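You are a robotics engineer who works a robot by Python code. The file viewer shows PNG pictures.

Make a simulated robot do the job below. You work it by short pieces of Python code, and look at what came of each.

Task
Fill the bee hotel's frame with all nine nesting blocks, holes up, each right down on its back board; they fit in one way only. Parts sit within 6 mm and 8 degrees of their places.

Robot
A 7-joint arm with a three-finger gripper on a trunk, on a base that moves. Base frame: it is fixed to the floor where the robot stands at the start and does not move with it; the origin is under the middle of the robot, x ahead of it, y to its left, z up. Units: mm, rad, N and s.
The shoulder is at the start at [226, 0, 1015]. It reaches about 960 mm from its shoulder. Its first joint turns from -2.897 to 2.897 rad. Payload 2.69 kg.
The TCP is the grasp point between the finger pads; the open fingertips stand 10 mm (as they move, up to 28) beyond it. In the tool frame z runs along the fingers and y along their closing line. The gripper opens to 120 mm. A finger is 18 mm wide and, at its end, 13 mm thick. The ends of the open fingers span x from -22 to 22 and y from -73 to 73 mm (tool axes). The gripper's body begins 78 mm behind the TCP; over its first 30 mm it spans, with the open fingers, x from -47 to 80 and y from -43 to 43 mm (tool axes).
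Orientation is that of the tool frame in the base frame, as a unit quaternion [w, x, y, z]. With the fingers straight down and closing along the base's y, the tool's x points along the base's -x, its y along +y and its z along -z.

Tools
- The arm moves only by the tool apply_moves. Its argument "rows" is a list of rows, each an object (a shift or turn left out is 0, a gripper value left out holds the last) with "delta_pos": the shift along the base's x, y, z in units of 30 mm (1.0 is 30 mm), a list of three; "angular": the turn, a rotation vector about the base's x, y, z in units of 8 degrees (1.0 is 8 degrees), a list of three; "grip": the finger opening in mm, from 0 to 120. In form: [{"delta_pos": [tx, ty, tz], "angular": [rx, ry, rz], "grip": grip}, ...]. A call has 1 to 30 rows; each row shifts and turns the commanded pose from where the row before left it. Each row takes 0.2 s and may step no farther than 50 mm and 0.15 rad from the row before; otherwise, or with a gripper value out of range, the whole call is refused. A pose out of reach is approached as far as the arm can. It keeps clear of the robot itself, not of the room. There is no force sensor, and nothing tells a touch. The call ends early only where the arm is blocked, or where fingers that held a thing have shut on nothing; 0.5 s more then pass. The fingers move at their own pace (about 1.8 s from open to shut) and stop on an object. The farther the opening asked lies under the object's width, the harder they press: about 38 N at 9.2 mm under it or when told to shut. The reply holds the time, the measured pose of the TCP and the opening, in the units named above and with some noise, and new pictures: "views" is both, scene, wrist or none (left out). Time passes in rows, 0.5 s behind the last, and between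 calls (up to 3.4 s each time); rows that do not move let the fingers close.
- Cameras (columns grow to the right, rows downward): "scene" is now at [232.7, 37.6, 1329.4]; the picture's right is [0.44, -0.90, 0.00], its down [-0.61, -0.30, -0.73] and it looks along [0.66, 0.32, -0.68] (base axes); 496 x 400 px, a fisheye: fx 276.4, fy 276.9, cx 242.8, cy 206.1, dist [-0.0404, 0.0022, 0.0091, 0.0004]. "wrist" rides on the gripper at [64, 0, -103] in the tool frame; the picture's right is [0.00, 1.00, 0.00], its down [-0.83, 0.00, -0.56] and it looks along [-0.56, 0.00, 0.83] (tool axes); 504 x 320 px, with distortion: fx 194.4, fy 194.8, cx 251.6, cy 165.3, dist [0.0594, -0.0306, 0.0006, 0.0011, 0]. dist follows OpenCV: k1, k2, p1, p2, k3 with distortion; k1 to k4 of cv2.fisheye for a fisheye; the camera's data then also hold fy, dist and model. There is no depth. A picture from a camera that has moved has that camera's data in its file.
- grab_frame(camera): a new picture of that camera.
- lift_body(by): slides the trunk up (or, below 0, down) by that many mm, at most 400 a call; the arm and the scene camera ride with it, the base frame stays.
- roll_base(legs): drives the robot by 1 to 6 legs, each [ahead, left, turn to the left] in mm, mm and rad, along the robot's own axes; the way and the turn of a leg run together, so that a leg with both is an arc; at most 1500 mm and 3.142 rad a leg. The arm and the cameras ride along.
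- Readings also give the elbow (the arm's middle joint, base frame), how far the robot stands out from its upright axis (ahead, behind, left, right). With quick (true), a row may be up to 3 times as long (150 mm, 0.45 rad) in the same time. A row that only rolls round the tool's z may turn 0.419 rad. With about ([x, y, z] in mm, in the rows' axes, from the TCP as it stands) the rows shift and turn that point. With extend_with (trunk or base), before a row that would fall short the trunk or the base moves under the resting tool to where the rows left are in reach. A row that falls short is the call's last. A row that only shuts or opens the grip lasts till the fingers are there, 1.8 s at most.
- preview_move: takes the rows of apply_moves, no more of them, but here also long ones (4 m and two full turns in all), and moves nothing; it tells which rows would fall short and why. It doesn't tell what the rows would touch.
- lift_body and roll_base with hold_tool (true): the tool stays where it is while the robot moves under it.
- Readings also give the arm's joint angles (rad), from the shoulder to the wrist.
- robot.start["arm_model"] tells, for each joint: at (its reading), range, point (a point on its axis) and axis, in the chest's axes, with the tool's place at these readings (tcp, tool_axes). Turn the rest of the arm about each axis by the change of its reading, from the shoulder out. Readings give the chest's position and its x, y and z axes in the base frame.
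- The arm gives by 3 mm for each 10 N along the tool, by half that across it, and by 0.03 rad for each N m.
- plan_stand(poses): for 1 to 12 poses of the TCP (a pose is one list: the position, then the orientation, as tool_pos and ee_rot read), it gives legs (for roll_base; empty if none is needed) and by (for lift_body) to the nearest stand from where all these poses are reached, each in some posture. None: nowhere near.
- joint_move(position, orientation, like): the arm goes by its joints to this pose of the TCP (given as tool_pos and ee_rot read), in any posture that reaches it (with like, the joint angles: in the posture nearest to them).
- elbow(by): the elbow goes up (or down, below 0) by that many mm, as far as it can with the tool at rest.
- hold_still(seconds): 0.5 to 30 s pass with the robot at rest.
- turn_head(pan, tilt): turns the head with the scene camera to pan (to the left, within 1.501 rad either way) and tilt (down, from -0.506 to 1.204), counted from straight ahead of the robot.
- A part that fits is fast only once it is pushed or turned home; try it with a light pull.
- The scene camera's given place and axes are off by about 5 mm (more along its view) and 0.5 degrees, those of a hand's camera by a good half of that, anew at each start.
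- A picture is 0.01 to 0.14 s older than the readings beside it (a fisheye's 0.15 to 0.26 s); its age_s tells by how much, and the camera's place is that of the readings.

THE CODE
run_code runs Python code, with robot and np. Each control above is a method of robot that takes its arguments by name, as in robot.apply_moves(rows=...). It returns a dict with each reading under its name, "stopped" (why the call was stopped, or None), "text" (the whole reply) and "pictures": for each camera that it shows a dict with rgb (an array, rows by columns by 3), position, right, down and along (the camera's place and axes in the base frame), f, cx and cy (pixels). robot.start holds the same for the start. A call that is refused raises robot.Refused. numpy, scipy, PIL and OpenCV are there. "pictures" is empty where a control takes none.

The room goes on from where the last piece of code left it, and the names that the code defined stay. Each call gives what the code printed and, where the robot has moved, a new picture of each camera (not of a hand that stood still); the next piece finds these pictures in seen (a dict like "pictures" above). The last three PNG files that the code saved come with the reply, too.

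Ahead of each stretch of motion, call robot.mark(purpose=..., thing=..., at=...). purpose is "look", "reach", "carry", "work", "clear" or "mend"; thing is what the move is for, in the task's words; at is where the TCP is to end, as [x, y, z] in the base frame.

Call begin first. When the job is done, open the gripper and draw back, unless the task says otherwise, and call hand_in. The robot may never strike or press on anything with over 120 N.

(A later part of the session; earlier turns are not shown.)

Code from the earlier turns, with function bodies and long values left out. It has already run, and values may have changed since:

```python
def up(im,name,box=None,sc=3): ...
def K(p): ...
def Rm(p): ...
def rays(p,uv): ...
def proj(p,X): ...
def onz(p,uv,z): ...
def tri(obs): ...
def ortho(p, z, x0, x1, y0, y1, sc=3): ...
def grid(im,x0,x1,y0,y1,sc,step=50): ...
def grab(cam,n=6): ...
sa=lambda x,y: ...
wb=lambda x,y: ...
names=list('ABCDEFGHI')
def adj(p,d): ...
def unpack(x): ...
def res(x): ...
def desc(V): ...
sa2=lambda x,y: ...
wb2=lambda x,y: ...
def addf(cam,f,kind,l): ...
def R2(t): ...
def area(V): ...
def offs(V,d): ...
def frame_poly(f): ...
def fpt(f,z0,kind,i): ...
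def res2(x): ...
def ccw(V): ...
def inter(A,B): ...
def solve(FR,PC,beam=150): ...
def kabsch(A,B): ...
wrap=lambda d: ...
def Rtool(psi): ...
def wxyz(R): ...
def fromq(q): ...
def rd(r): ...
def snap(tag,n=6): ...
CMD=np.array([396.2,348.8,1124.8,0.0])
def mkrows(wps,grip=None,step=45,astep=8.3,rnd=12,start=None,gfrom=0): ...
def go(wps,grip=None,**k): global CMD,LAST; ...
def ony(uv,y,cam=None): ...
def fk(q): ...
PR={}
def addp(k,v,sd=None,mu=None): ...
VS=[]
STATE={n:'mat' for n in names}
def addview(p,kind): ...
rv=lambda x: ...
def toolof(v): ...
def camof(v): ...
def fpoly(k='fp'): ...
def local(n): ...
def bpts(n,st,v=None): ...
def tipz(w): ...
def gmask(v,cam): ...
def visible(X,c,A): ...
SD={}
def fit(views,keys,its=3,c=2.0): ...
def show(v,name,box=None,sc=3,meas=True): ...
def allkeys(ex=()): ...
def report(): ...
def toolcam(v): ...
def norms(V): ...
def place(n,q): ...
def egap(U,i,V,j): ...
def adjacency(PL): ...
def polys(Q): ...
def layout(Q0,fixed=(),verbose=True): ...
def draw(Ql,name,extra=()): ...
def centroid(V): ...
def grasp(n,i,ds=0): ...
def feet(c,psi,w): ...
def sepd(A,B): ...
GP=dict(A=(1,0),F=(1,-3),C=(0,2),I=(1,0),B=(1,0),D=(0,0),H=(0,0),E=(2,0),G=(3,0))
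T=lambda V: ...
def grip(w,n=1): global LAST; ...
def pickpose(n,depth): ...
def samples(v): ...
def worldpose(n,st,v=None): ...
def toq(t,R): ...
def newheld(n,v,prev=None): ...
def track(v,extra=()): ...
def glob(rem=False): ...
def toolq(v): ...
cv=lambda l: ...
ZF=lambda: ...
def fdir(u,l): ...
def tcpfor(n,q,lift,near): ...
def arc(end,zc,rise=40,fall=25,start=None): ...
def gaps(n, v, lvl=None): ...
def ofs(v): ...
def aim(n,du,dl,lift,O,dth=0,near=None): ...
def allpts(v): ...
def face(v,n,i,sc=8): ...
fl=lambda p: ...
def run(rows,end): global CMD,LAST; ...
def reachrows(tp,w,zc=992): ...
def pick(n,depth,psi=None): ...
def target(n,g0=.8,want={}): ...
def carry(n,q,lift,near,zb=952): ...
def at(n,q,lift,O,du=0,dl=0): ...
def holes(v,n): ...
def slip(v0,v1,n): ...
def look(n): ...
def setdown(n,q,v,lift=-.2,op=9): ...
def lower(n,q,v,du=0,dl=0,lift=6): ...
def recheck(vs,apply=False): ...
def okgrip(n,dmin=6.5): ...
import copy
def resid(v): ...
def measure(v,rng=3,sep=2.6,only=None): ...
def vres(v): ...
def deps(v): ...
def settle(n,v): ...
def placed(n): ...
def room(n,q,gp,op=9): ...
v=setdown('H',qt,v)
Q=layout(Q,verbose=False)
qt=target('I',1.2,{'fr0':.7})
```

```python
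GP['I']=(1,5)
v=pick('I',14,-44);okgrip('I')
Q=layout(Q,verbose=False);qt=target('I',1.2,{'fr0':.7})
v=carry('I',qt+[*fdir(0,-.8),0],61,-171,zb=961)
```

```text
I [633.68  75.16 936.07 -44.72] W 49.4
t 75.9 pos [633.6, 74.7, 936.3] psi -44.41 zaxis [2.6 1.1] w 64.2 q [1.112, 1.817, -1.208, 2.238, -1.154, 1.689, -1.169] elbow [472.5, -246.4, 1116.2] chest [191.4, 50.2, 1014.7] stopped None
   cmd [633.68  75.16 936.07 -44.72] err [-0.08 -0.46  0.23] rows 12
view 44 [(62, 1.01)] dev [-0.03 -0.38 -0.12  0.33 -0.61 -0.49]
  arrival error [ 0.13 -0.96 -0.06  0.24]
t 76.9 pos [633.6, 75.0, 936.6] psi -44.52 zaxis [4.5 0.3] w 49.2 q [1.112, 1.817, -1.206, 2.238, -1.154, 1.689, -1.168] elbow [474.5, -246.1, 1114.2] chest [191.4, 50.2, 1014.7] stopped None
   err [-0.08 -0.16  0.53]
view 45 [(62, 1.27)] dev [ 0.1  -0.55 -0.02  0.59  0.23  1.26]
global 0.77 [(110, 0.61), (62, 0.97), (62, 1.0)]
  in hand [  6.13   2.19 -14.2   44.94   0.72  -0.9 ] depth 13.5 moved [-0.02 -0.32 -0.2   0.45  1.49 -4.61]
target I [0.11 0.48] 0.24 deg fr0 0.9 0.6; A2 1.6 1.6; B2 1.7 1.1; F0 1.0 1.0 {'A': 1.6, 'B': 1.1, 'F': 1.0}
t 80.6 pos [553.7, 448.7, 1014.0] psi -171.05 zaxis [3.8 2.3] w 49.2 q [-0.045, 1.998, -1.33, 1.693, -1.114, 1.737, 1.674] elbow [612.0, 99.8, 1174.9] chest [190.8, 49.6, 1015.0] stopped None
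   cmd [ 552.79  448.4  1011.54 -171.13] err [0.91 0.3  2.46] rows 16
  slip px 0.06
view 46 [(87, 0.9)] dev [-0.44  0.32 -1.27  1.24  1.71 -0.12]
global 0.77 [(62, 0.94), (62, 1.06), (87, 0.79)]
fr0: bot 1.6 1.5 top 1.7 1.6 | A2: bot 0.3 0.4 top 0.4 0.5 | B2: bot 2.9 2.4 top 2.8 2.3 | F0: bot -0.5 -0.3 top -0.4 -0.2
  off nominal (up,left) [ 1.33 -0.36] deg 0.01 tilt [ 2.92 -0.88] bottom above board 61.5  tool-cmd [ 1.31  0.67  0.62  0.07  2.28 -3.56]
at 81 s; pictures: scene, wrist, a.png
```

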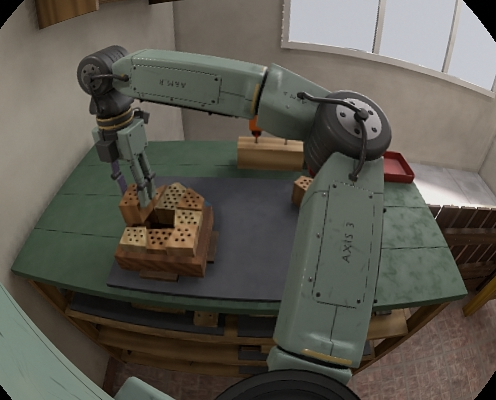

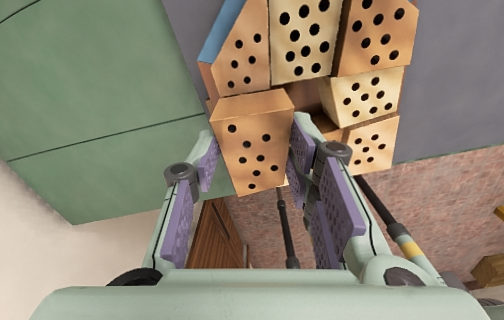

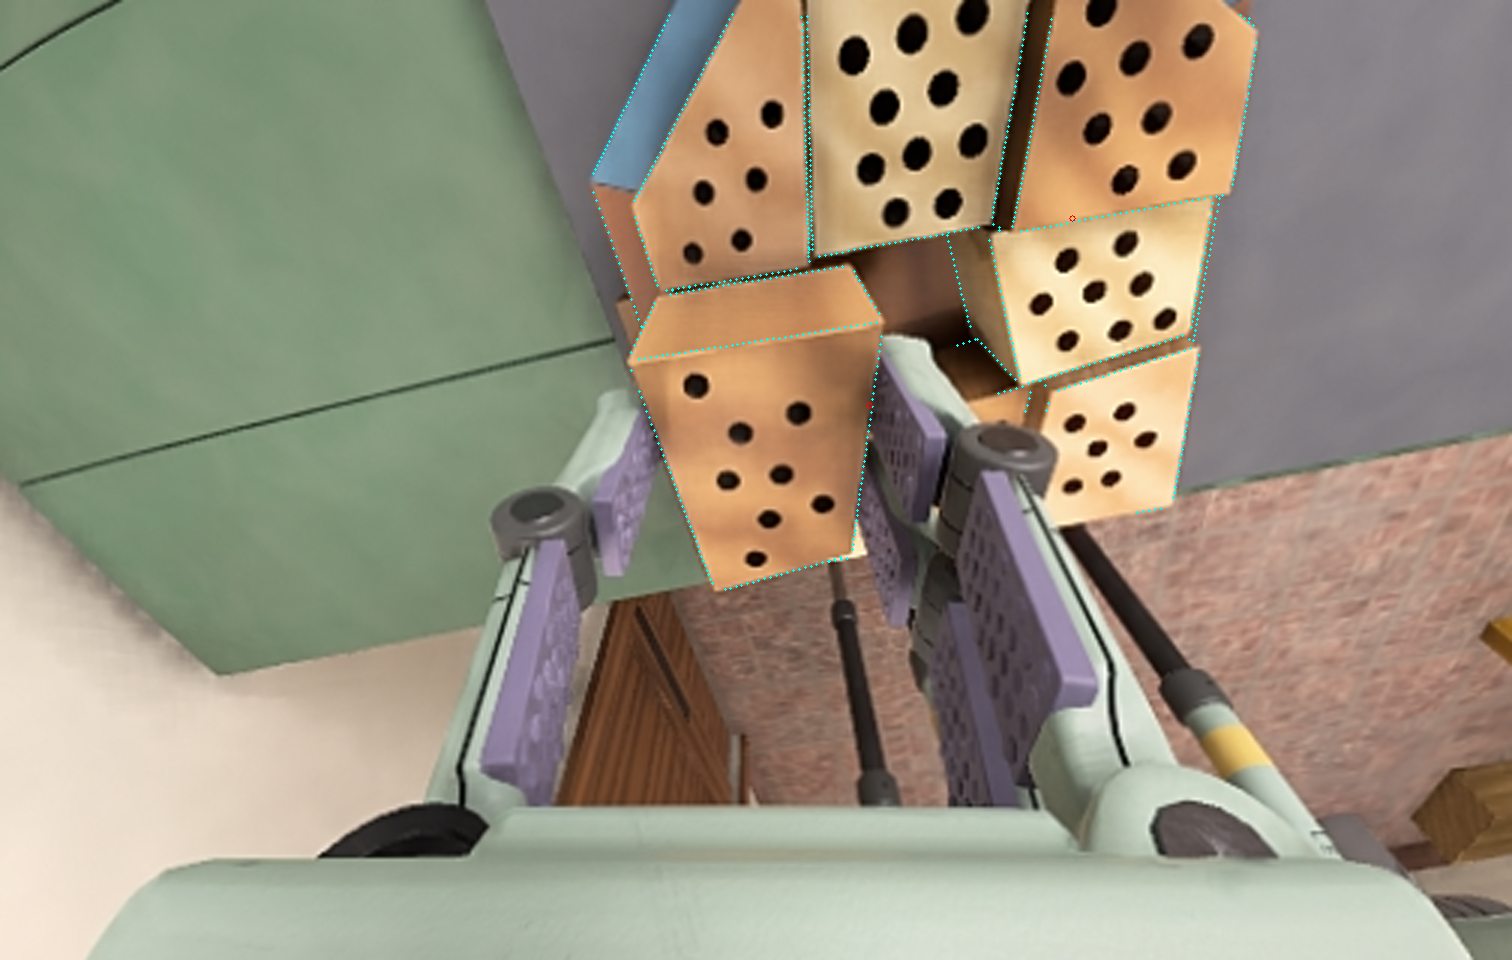

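```python
qt=target('I',1.2,{'fr0':.6});v=lower('I',qt,v,-.4,-.8);qt=target('I',1.2,{'fr0':.6});v=setdown('I',qt,v)
```

```text
target I [0.12 0.6 ] 0.24 deg fr0 0.9 0.5; A2 1.6 1.6; B2 1.7 1.1; F0 1.0 1.0 {'A': 1.6, 'B': 1.1, 'F': 1.0}
t 82.3 pos [552.8, 447.5, 956.8] psi -170.94 zaxis [ 0.2 -2. ] w 49.2 q [-0.033, 1.939, -1.405, 1.782, -1.176, 1.649, 1.703] elbow [623.9, 95.9, 1148.9] chest [190.8, 49.7, 1015.0] stopped None
   cmd [ 551.83  448.83  956.25 -170.86] err [ 0.97 -1.33  0.55] rows 6
  slip px 0.06
view 47 [(93, 1.08)] dev [-0.08  1.16 -0.35  0.79 -1.24 -0.04]
global 0.78 [(62, 0.91), (87, 0.77), (93, 0.96)]
fr0: bot 1.2 1.1 top 1.1 1.0 | A2: bot 1.7 1.8 top 1.6 1.7 | B2: bot 1.6 1.1 top 1.7 1.1 | F0: bot 0.8 1.1 top 0.8 1.0
  off nominal (up,left) [0.11 0.18] deg 0.02 tilt [-1.37  0.56] bottom above board 5.4  tool-cmd [ 0.9   0.26 -0.03 -0.13 -1.44 -4.16]
target I [0.09 0.59] 0.25 deg fr0 0.9 0.5; A2 1.6 1.6; B2 1.7 1.1; F0 0.9 1.0 {'A': 1.6, 'B': 1.1, 'F': 0.9}
t 82.9 pos [552.1, 450.8, 951.4] psi -170.48 zaxis [ 2.2 -1.8] w 49.2 q [-0.035, 1.934, -1.41, 1.787, -1.185, 1.642, 1.698] elbow [623.7, 98.0, 1148.6] chest [190.9, 49.6, 1015.0] stopped None
   cmd [ 551.7   449.21  950.6  -170.64] err [0.4  1.59 0.8 ]
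t 83.7 pos [552.0, 450.8, 951.2] psi -170.48 zaxis [ 2.2 -1.8] w 58.2 q [-0.035, 1.934, -1.41, 1.787, -1.185, 1.642, 1.698] elbow [623.7, 98.0, 1148.6] chest [190.8, 49.6, 1015.0] stopped None
   err [0.3  1.59 0.6 ]
view 48 [(105, 0.8)] dev [-0.13 -0.98  0.02  0.3  -2.43  0.62]
fr0: bot 1.0 0.4 top 0.9 0.4 | A2: bot 1.5 1.5 top 1.5 1.5 | B2: bot 1.8 1.1 top 1.9 1.1 | F0: bot 0.9 0.9 top 0.9 0.9
  off nominal (up,left) [0.18 0.59] deg 0.38 tilt [-0.34 -0.03] bottom above board -0.2  tool-cmd [ 0.82  0.22  0.68  0.14 -1.12 -5.41]
view 48 [(105, 0.8)] dev [-0.13 -0.99  0.03  0.38 -2.39  0.61]
global 0.78 [(87, 0.7), (93, 0.8), (105, 0.7)]
fr0: bot 1.0 0.4 top 1.0 0.4 | A2: bot 1.3 1.3 top 1.3 1.3 | B2: bot 2.1 1.3 top 2.1 1.3 | F0: bot 0.7 0.7 top 0.7 0.7
  off nominal (up,left) [0.4  0.59] deg 0.34 tilt [0. 0.] bottom above board 0.0  tool-cmd [ 0.83  0.29  0.7   0.12 -1.   -5.51]
at 84 s; pictures: scene, wrist, a.png
```

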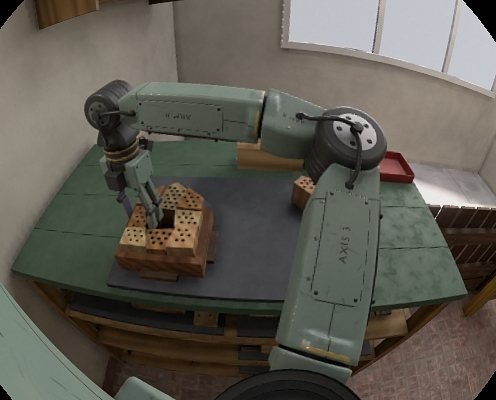

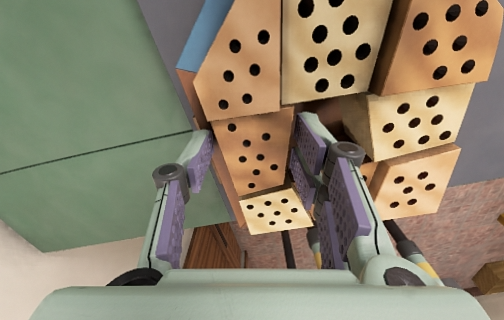

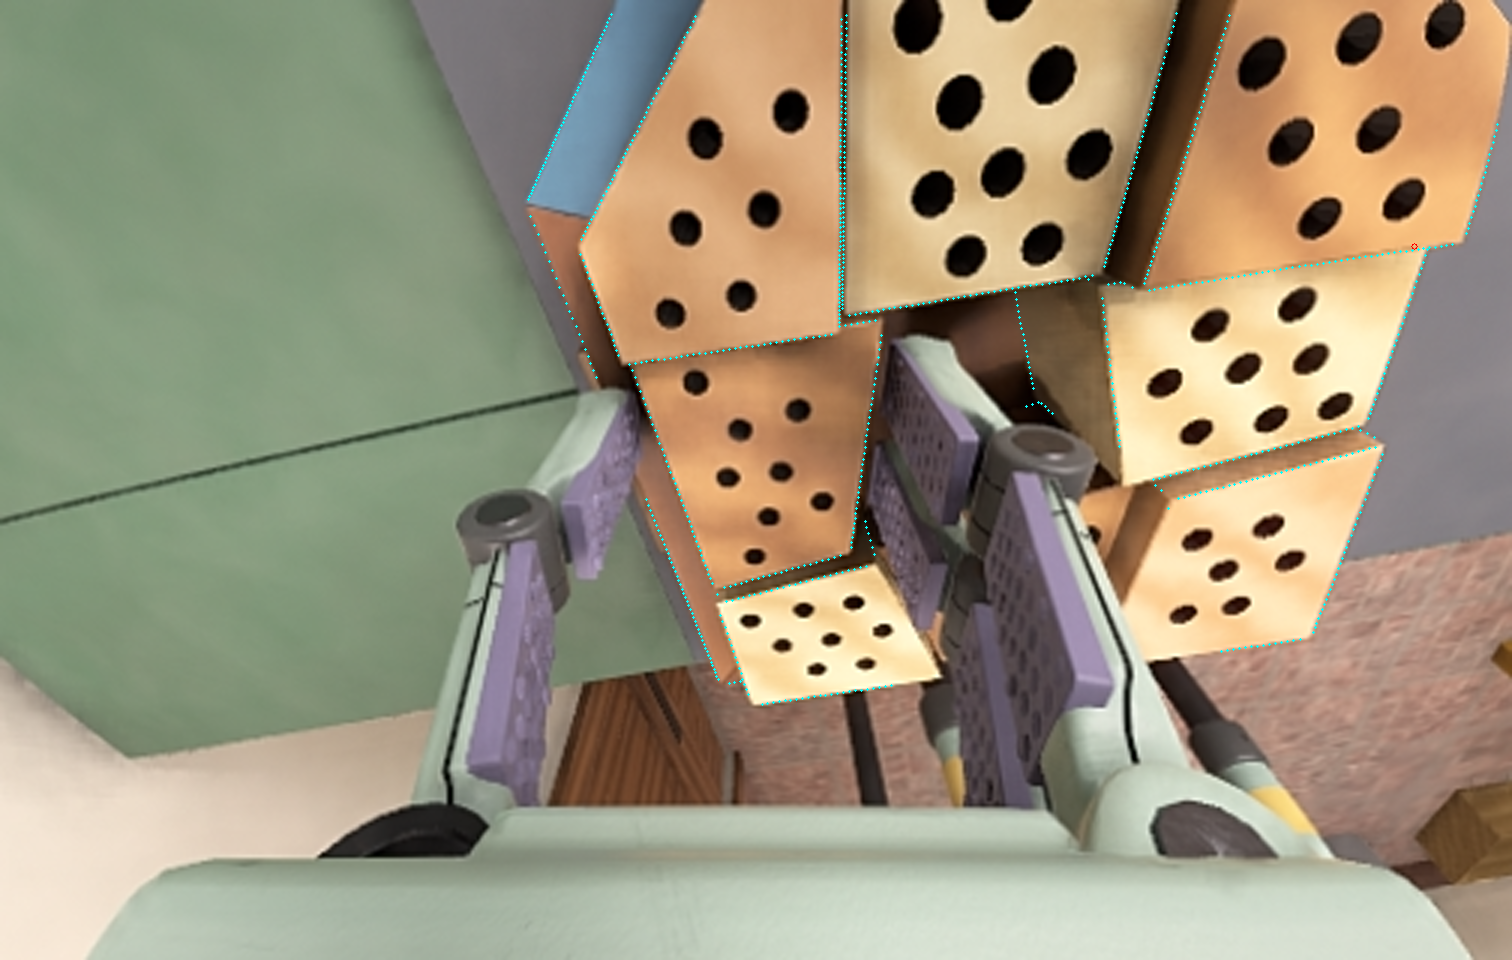

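```python
recheck(VS[46:49],True)
Q=layout(Q,verbose=False);qt=target('G',1.6)
for ds in(-3,-1.5,0,1.5,3): room('G',qt,(3,ds),8)
print({n:round(float(PR['h'+n][0]),1) for n in names})
```

```text
A shift (up,left) [0.01 0.11] deg 0.08 +- [0.06 0.11 0.1 ] 
  B shift (up,left) [-0.36  0.  ] deg 0.10 +- [0.13 0.1  0.23] 
  C shift (up,left) [-0.26  0.02] deg -0.24 +- [0.07 0.14 0.11] 
  D shift (up,left) [-0.03  0.1 ] deg -0.03 +- [0.1  0.15 0.1 ] 
  E shift (up,left) [-0.06  0.09] deg -0.07 +- [0.07 0.13 0.1 ] 
  F shift (up,left) [-0.02 -0.06] deg -0.20 +- [0.08 0.05 0.12] 
  H shift (up,left) [-0.1  0.2] deg 0.06 +- [0.46 0.53 0.97] 
  I shift (up,left) [-0.14  0.04] deg -0.00 +- [0.11 0.08 0.13] 
[(87, 0.57), (93, 0.6), (105, 0.59)]
global 0.78 [(87, 0.71), (93, 0.85), (105, 0.65)]
target G [ 0.06 -0.12] 0.17 deg A2 1.6 1.7; B2 1.4 1.4; E2 2.1 1.9; H0 1.8 2.3; I1 2.0 2.1 {'A': 1.6, 'B': 1.4, 'E': 1.9, 'H': 1.8, 'I': 2.0}
(3, -3) s 30.6 of 61.0 thumb at 22.1 {0: {'A': -14.9, 'B': 2.7, 'E': 10.3, 'F': 9.0, 'H': -11.6, 'I': 2.7}, 8: {'A': -18.8, 'B': 2.1, 'D': 11.1, 'E': 10.6, 'F': 7.9, 'H': -15.6, 'I': 3.5}}
(3, -1.5) s 32.1 of 61.0 thumb at 23.6 {0: {'A': -14.8, 'B': 4.2, 'D': 10.9, 'E': 8.8, 'F': 10.5, 'H': -11.6, 'I': 4.2}, 8: {'A': -18.8, 'B': 3.6, 'D': 9.7, 'E': 9.1, 'F': 9.5, 'H': -15.6, 'I': 4.2}}
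(3, 0) s 33.6 of 61.0 thumb at 25.1 {0: {'A': -14.8, 'B': 5.7, 'D': 9.5, 'E': 7.3, 'H': -11.6, 'I': 5.7}, 8: {'A': -18.8, 'B': 5.1, 'D': 8.2, 'E': 7.7, 'F': 11.0, 'H': -15.6, 'I': 5.7}}
(3, 1.5) s 35.1 of 61.0 thumb at 26.6 {0: {'A': -14.8, 'B': 7.2, 'D': 8.0, 'E': 5.8, 'H': -11.6, 'I': 7.2}, 8: {'A': -18.8, 'B': 6.5, 'D': 6.8, 'E': 6.2, 'H': -15.6, 'I': 7.2}}
(3, 3) s 36.6 of 61.0 thumb at 28.1 {0: {'A': -14.8, 'B': 8.7, 'D': 6.6, 'E': 4.3, 'H': -11.7, 'I': 8.7}, 8: {'A': -18.8, 'B': 8.0, 'D': 5.4, 'E': 4.8, 'H': -15.7, 'I': 8.7}}
{'A': 47.0, 'B': 52.9, 'C': 57.0, 'D': 56.9, 'E': 50.9, 'F': 54.9, 'G': 58.9, 'H': 46.9, 'I': 48.9}
at 84 s; pictures: none, as the robot has not moved
```

```python
O0=np.array([.8,.1,.4,0]);GP['G']=(3,.7)
v=pick('G',11.3,-185);okgrip('G')
Q=layout(Q,verbose=False);qt=target('G',1.7)
v=carry('G',qt,63,-240,zb=961)
```

```text
G [ 812.45  169.69  948.33 -185.91] W 55.6
t 86.9 pos [813.6, 170.0, 948.4] psi 174.27 zaxis [ 1.8 -4.1] w 70.3 q [0.581, 1.805, -1.368, 1.557, -1.337, 1.773, 1.124] elbow [601.6, -112.7, 1102.9] chest [190.3, 49.6, 1015.0] stopped None
   cmd [ 812.45  169.69  948.33 -185.91] err [1.15 0.31 0.07] rows 13
view 49 [(43, 1.23)] dev [-0.11 -0.83  0.39 -0.8   0.17 -1.19]
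  arrival error [ 0.57 -0.32  0.3   0.14]
t 87.9 pos [813.6, 170.1, 948.5] psi 174.27 zaxis [-0.2 -4. ] w 55.5 q [0.581, 1.805, -1.368, 1.557, -1.337, 1.773, 1.124] elbow [601.6, -112.7, 1102.9] chest [190.3, 49.6, 1015.0] stopped None
   err [1.15 0.41 0.17]
view 50 [(44, 0.8)] dev [ 0.05 -0.16 -0.41  0.48 -0.11  0.93]
global 0.79 [(105, 0.67), (43, 1.15), (44, 1.03)]
  in hand [   1.25    1.83  -17.03 -173.85   -3.95    7.98] depth 10.3 moved [-0.49  0.62 -1.4   0.5   0.2  -8.78]
target G [ 0.07 -0.11] 0.13 deg A2 1.6 1.7; B2 1.5 1.4; E2 2.1 1.9; H0 1.8 2.3; I1 1.9 2.1 {'A': 1.6, 'B': 1.4, 'E': 1.9, 'H': 1.8, 'I': 1.9}
t 90.8 pos [566.8, 399.6, 1025.9] psi 119.07 zaxis [-4.5  0.3] w 55.5 q [0.126, 2.079, -1.307, 1.772, -1.012, 1.696, 2.815] elbow [605.7, 46.7, 1197.6] chest [191.5, 50.0, 1016.1] stopped None
   cmd [ 567.54  401.14 1026.38 -241.02] err [-0.74 -1.54 -0.48] rows 12
  slip px 0.06
view 51 [(104, 0.89)] dev [ 0.71  0.27  0.24 -0.85 -1.03 -0.57]
global 0.79 [(43, 1.12), (44, 1.14), (104, 0.69)]
A2: bot 2.2 2.2 top 1.9 1.9 | B2: bot 0.6 0.5 top 1.0 0.9 | E2: bot 0.6 0.2 top 1.2 0.7 | H0: bot 1.0 1.4 top 1.4 1.8 | I1: bot 3.9 3.9 top 3.2 3.2
  off nominal (up,left) [-0.27 -1.25] deg 0.30 tilt [-11.69   1.14] bottom above board 63.2  tool-cmd [ 0.94 -1.14  0.61  0.02 -1.72  2.73]
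at 91 s; pictures: scene, wrist, a.png
```

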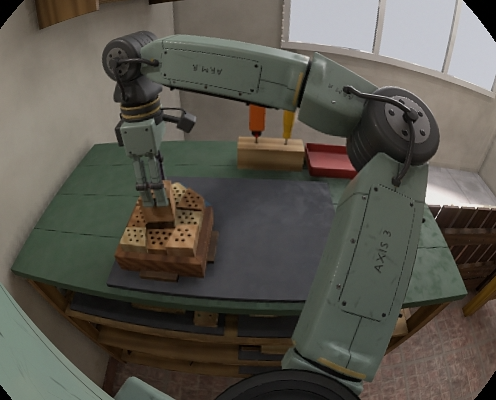

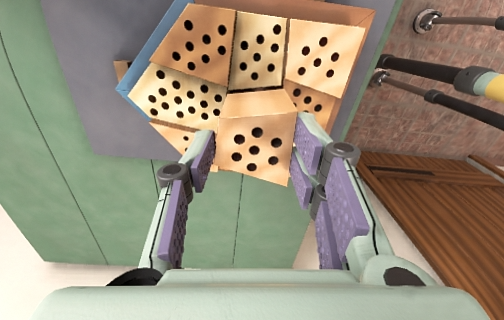

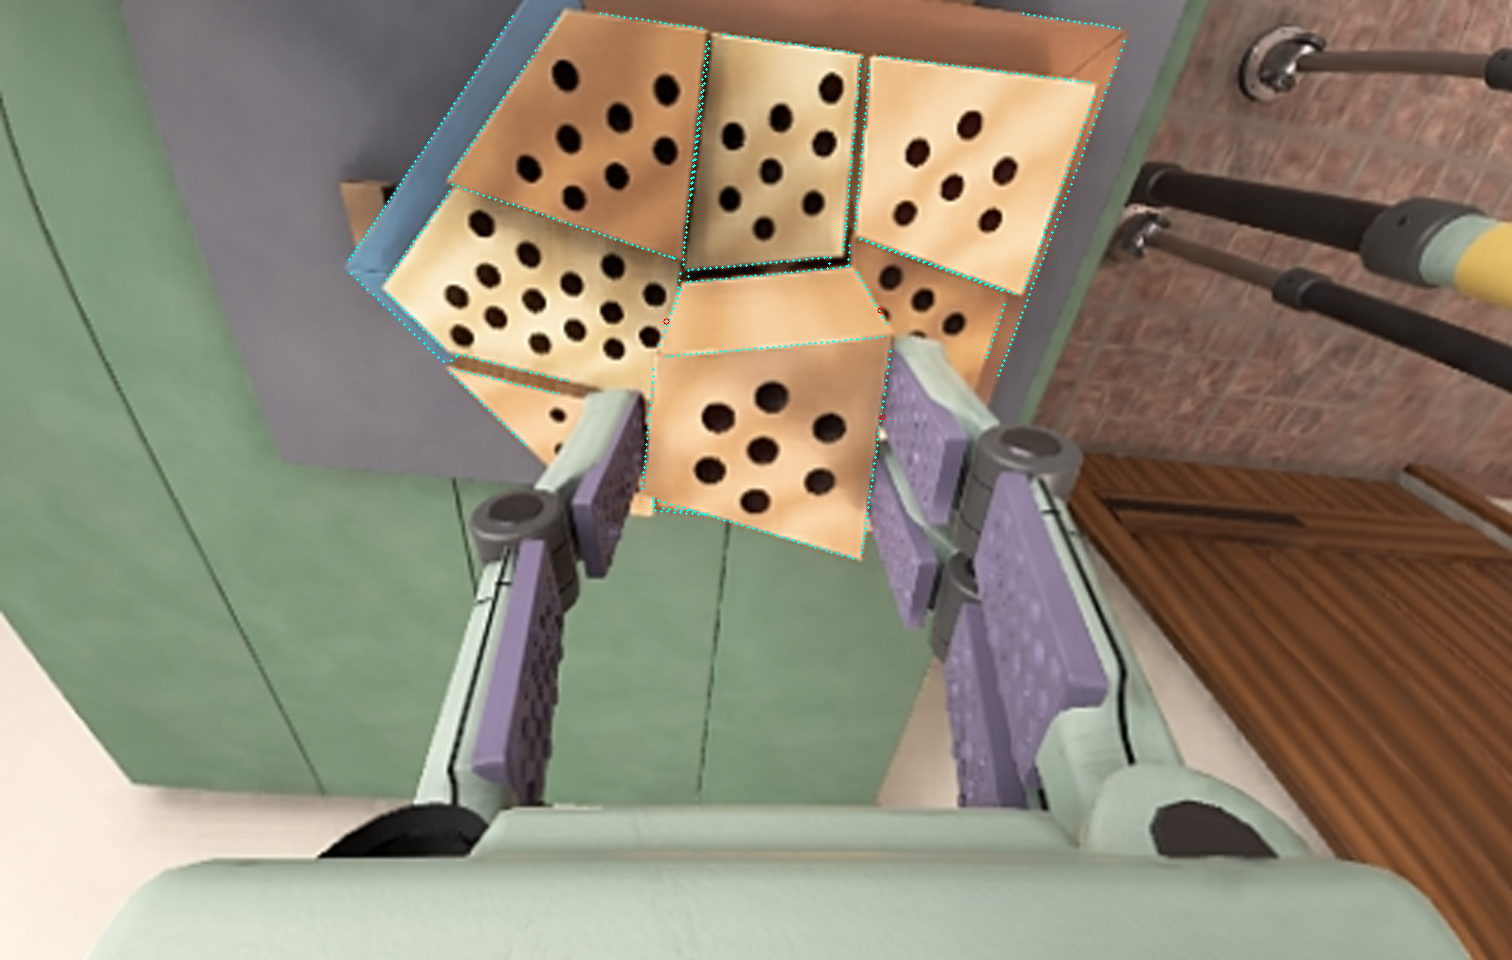

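```python
O0=np.array([.8,-.7,.4,0])
qt=target('G',1.7);v=lower('G',qt,v,.1,.3);v=setdown('G',qt,v,lift=-.5,op=10)
```

```text
target G [ 0.04 -0.11] 0.13 deg A2 1.6 1.7; B2 1.5 1.5; E2 2.1 1.9; H0 1.7 2.3; I1 1.9 2.1 {'A': 1.6, 'B': 1.5, 'E': 1.9, 'H': 1.7, 'I': 1.9}
t 92.4 pos [567.4, 403.1, 970.2] psi 119.07 zaxis [-6.5 -3.1] w 55.5 q [0.126, 2.026, -1.393, 1.859, -1.08, 1.599, 2.845] elbow [612.1, 44.7, 1179.2] chest [191.5, 50.2, 1016.1] stopped None
   cmd [ 567.39  402.13  969.3  -241.18] err [0.01 0.97 0.9 ] rows 6
  slip px 0.07
view 52 [(96, 1.06)] dev [ 0.23 -0.63 -0.02 -0.42 -2.58  0.24]
global 0.79 [(44, 1.04), (104, 0.62), (96, 0.79)]
A2: bot 2.0 1.9 top 1.5 1.4 | B2: bot 1.1 1.1 top 1.8 1.8 | E2: bot 3.0 2.5 top 3.7 3.2 | H0: bot 1.8 2.0 top 2.4 2.7 | I1: bot 1.6 1.4 top 0.6 0.4
  off nominal (up,left) [0.37 1.44] deg 0.44 tilt [-17.01   3.88] bottom above board 5.9  tool-cmd [ 0.66  0.43  0.62  0.21 -2.42  2.74]
t 93.1 pos [569.3, 400.1, 964.4] psi 118.51 zaxis [-3.8 -2.4] w 55.5 q [0.133, 2.021, -1.401, 1.871, -1.087, 1.588, 2.854] elbow [614.0, 41.9, 1175.2] chest [191.5, 50.1, 1016.1] stopped None
   cmd [ 567.64  400.52  962.93 -241.48] err [ 1.66 -0.42  1.47]
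t 93.9 pos [569.3, 400.1, 964.5] psi 118.51 zaxis [-3.8 -2.4] w 65.7 q [0.133, 2.021, -1.401, 1.871, -1.087, 1.588, 2.854] elbow [614.0, 41.9, 1175.2] chest [191.4, 50.1, 1016.1] stopped None
   err [ 1.66 -0.42  1.57]
view 53 [(101, 0.89)] dev [-0.27  0.31  0.31 -0.63 -0.57  0.1 ]
A2: bot 1.3 1.3 top 1.3 1.3 | B2: bot 1.7 1.6 top 1.7 1.6 | E2: bot 1.8 1.4 top 1.8 1.3 | H0: bot 2.2 2.5 top 2.2 2.5 | I1: bot 2.4 2.3 top 2.4 2.3
  off nominal (up,left) [ 0.35 -0.47] deg 0.35 tilt [ 0.58 -0.07] bottom above board -0.5  tool-cmd [ 1.31 -0.04  1.59 -0.02 -3.15  1.8 ]
view 53 [(100, 0.88)] dev [-0.27  0.31  0.31 -0.57 -0.56  0.09]
global 0.79 [(104, 0.57), (96, 0.68), (100, 0.65)]
A2: bot 1.2 1.1 top 1.2 1.1 | B2: bot 1.7 1.7 top 1.7 1.7 | E2: bot 1.5 1.0 top 1.5 1.0 | H0: bot 2.3 2.6 top 2.3 2.6 | I1: bot 2.9 2.6 top 2.9 2.6
  off nominal (up,left) [ 0.49 -0.83] deg 0.38 tilt [-0.  0.] bottom above board 0.0  tool-cmd [ 1.3  -0.09  1.6  -0.02 -2.9   1.86]
at 94 s; pictures: scene, wrist, a.png
```

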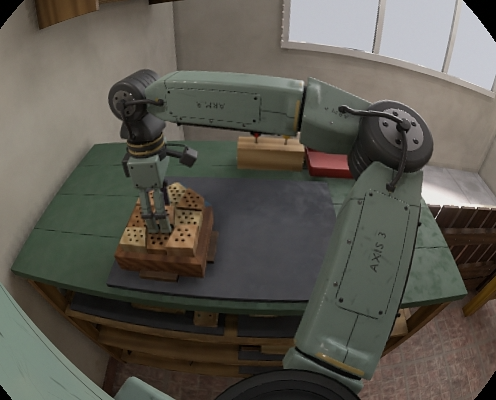

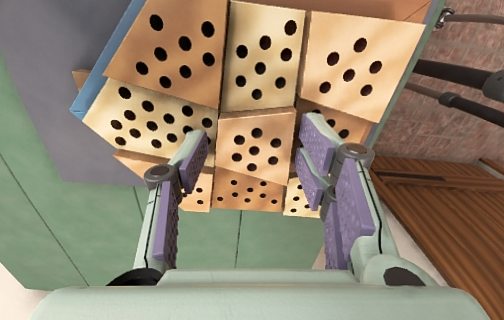

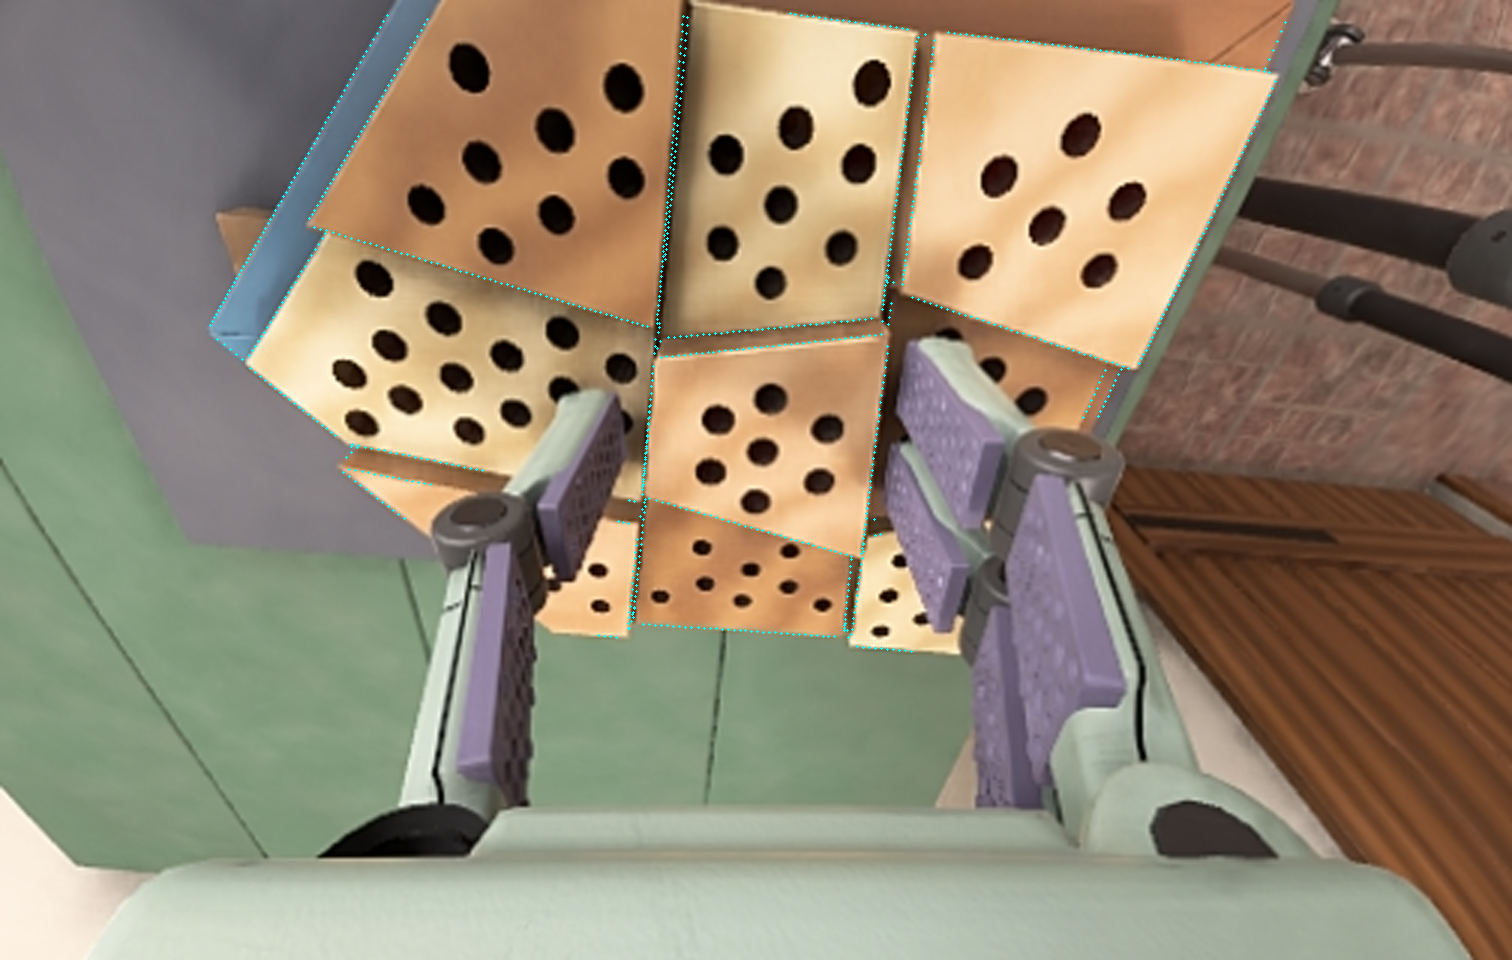

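```python
end=CMD+[-15,25,115,0]
robot.mark(purpose='clear',thing="bee hotel's frame",at=fl(end))
r0,e=mkrows([CMD+[0,0,28,0]]);r1,e=mkrows([end],grip=120,start=e,step=24)
run(r0+r1,e)
v=addview(snap('final',8),'w');track(v)
sv=copy.deepcopy(PR);old=dict(STATE);vs=[VS[53],v];ks=[]
for n in names:
    q=PR[STATE[n]];k='u%sfin'%n;addp(k,[q[0],q[1],ZF()+PR['h'+n][0],q[2],0,0],[3,3,5,.05,.02,.02]);ks.append(k)
    for u in vs:u['st'][n]=k
for rng in(3,1.5):
    for u in vs:measure(u,rng)
    print(fit(vs,ks+['c%d'%u['id'] for u in vs]))
for n,k in zip(names,ks):
    q=PR[k];print(n,'off %.1f mm, %.1f deg, above board %.1f +- %.1f, tilt %.1f deg'%(np.linalg.norm(q[:2]-Q[n][:2]),wrap(np.degrees(q[3]-Q[n][2])),q[2]-ZF()-PR['h'+n][0],SD[k][2],np.degrees(np.linalg.norm(q[4:]))))
print('board',PR['fs'][5],'visible board over mat',PR['ib'][0]-PR['ob'][0])
up(v['p']['rgb'],'a.png',(130,20,380,240),5)
Sf,_=grab('scene',6);up(Sf['rgb'],'b.png',(95,160,255,295),7)
```

```text
t 95.4 pos [552.8, 426.1, 1079.7] psi 118.50 zaxis [-4.5  0.3] w 119.5 q [0.007, 2.105, -1.25, 1.62, -0.998, 1.819, 2.85] elbow [593.7, 80.4, 1210.0] chest [190.6, 50.1, 1015.0] stopped None
   cmd [ 552.64  425.52 1077.93 -241.48] err [0.16 0.58 1.77] rows 5
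view 54 [(67, 0.69)] dev [-0.02 -0.46  0.59 -0.37 -2.24 -0.4 ]
[(101, 0.32), (68, 0.45)]
[(98, 0.29), (70, 0.56)]
A off 0.6 mm, 0.3 deg, above board -0.2 +- 0.3, tilt 0.3 deg
B off 0.6 mm, -0.6 deg, above board -0.6 +- 0.6, tilt 0.6 deg
C off 0.8 mm, 0.1 deg, above board -1.6 +- 1.7, tilt 0.2 deg
D off 0.5 mm, 0.5 deg, above board -0.3 +- 0.2, tilt 0.6 deg
E off 1.2 mm, -0.3 deg, above board -0.6 +- 0.3, tilt 0.1 deg
F off 0.6 mm, -0.1 deg, above board -0.0 +- 0.4, tilt 0.1 deg
G off 1.0 mm, 0.4 deg, above board -0.0 +- 0.9, tilt 0.1 deg
H off 1.0 mm, 0.7 deg, above board -0.3 +- 0.7, tilt 0.5 deg
I off 1.1 mm, 0.4 deg, above board -0.1 +- 0.6, tilt 0.3 deg
board 13.946384494617748 visible board over mat 13.830588708098876
at 95 s; pictures: scene, wrist, a.png, b.png
```

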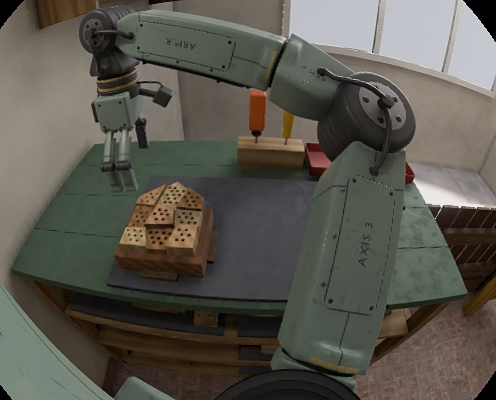

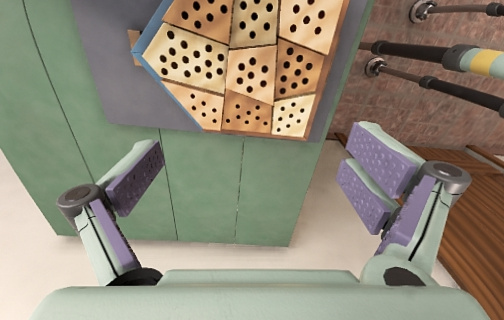

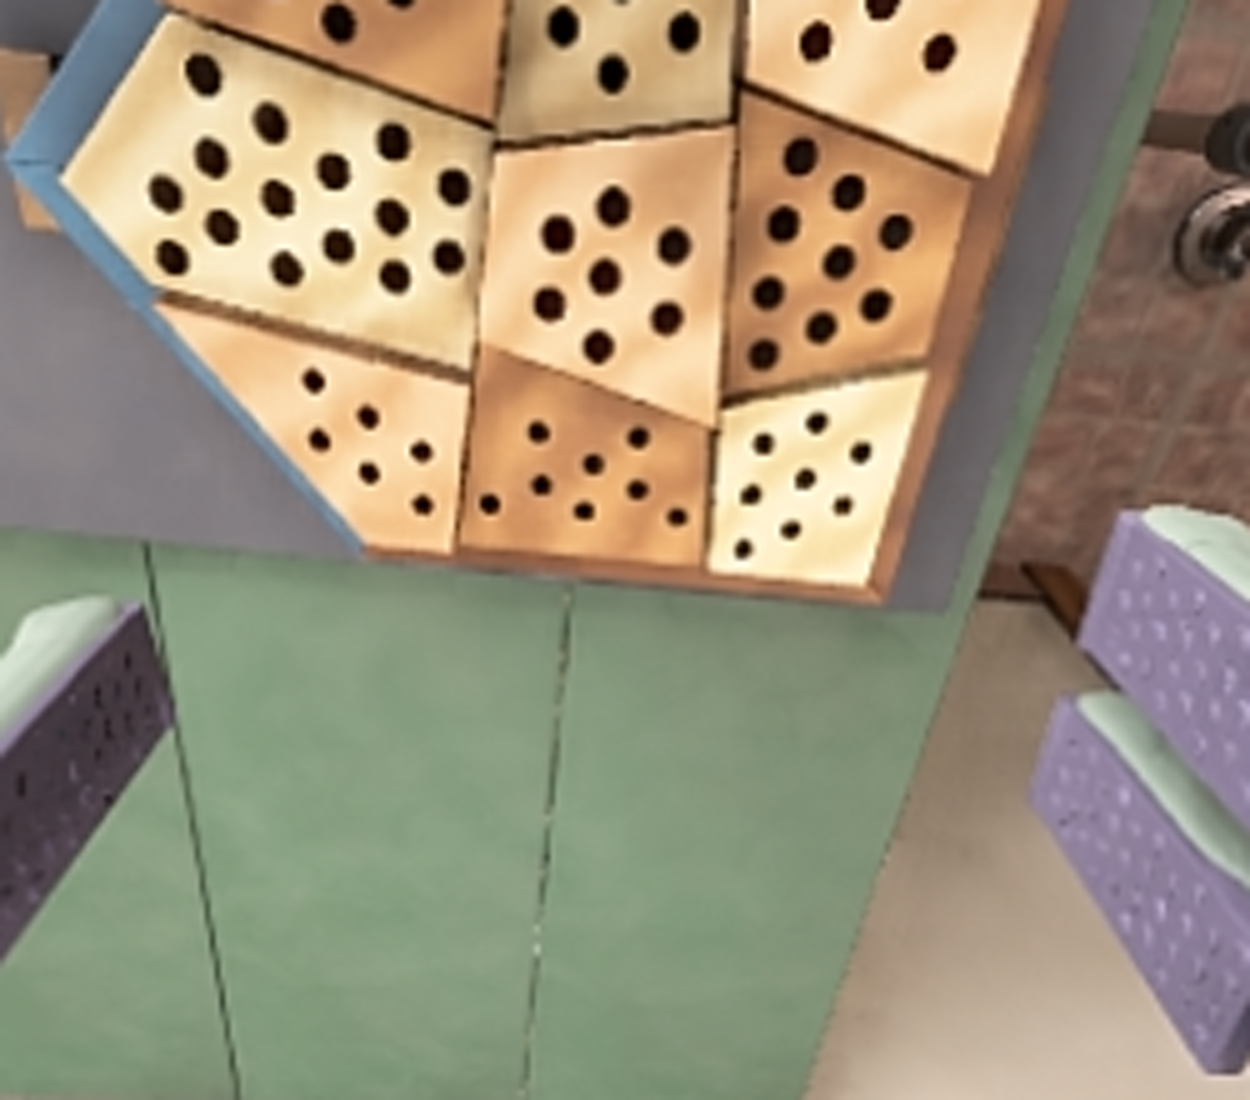

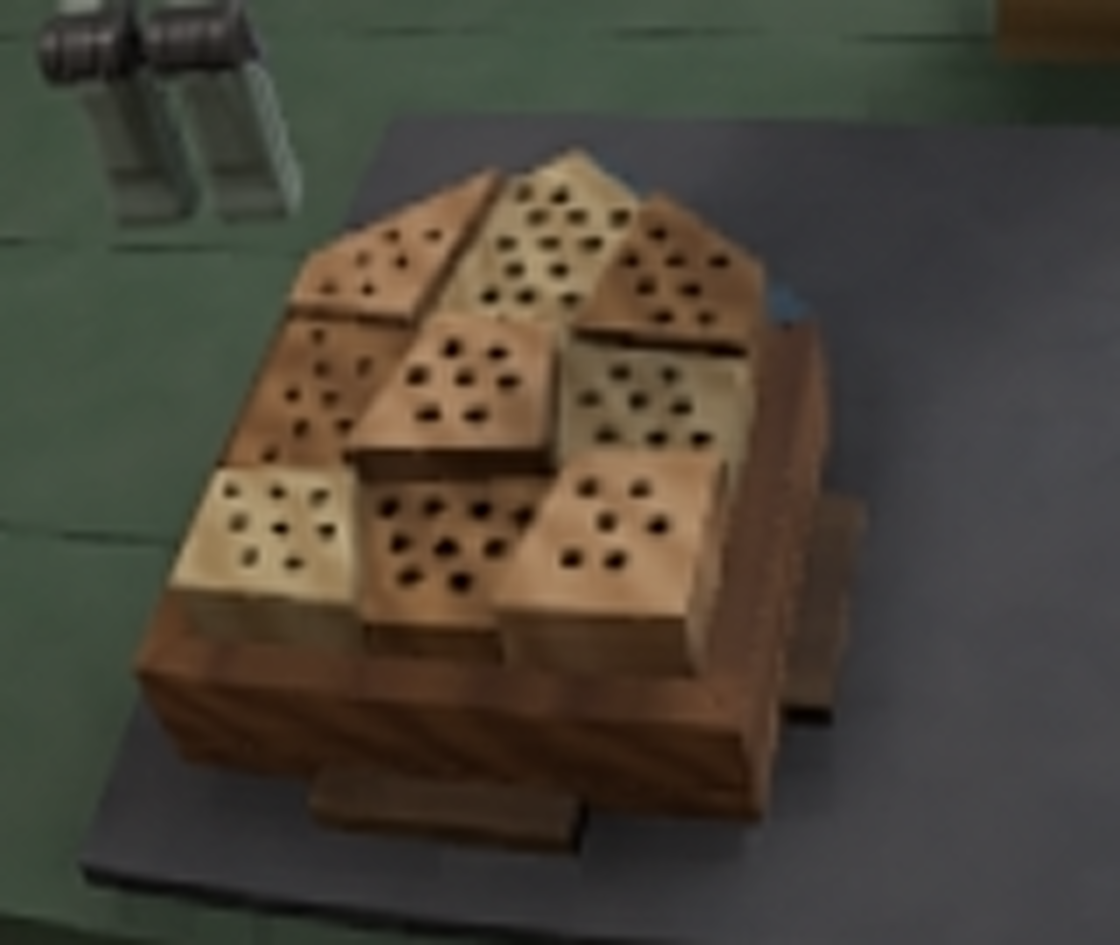

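Request:
hand_in()

```text
Handed in.
```

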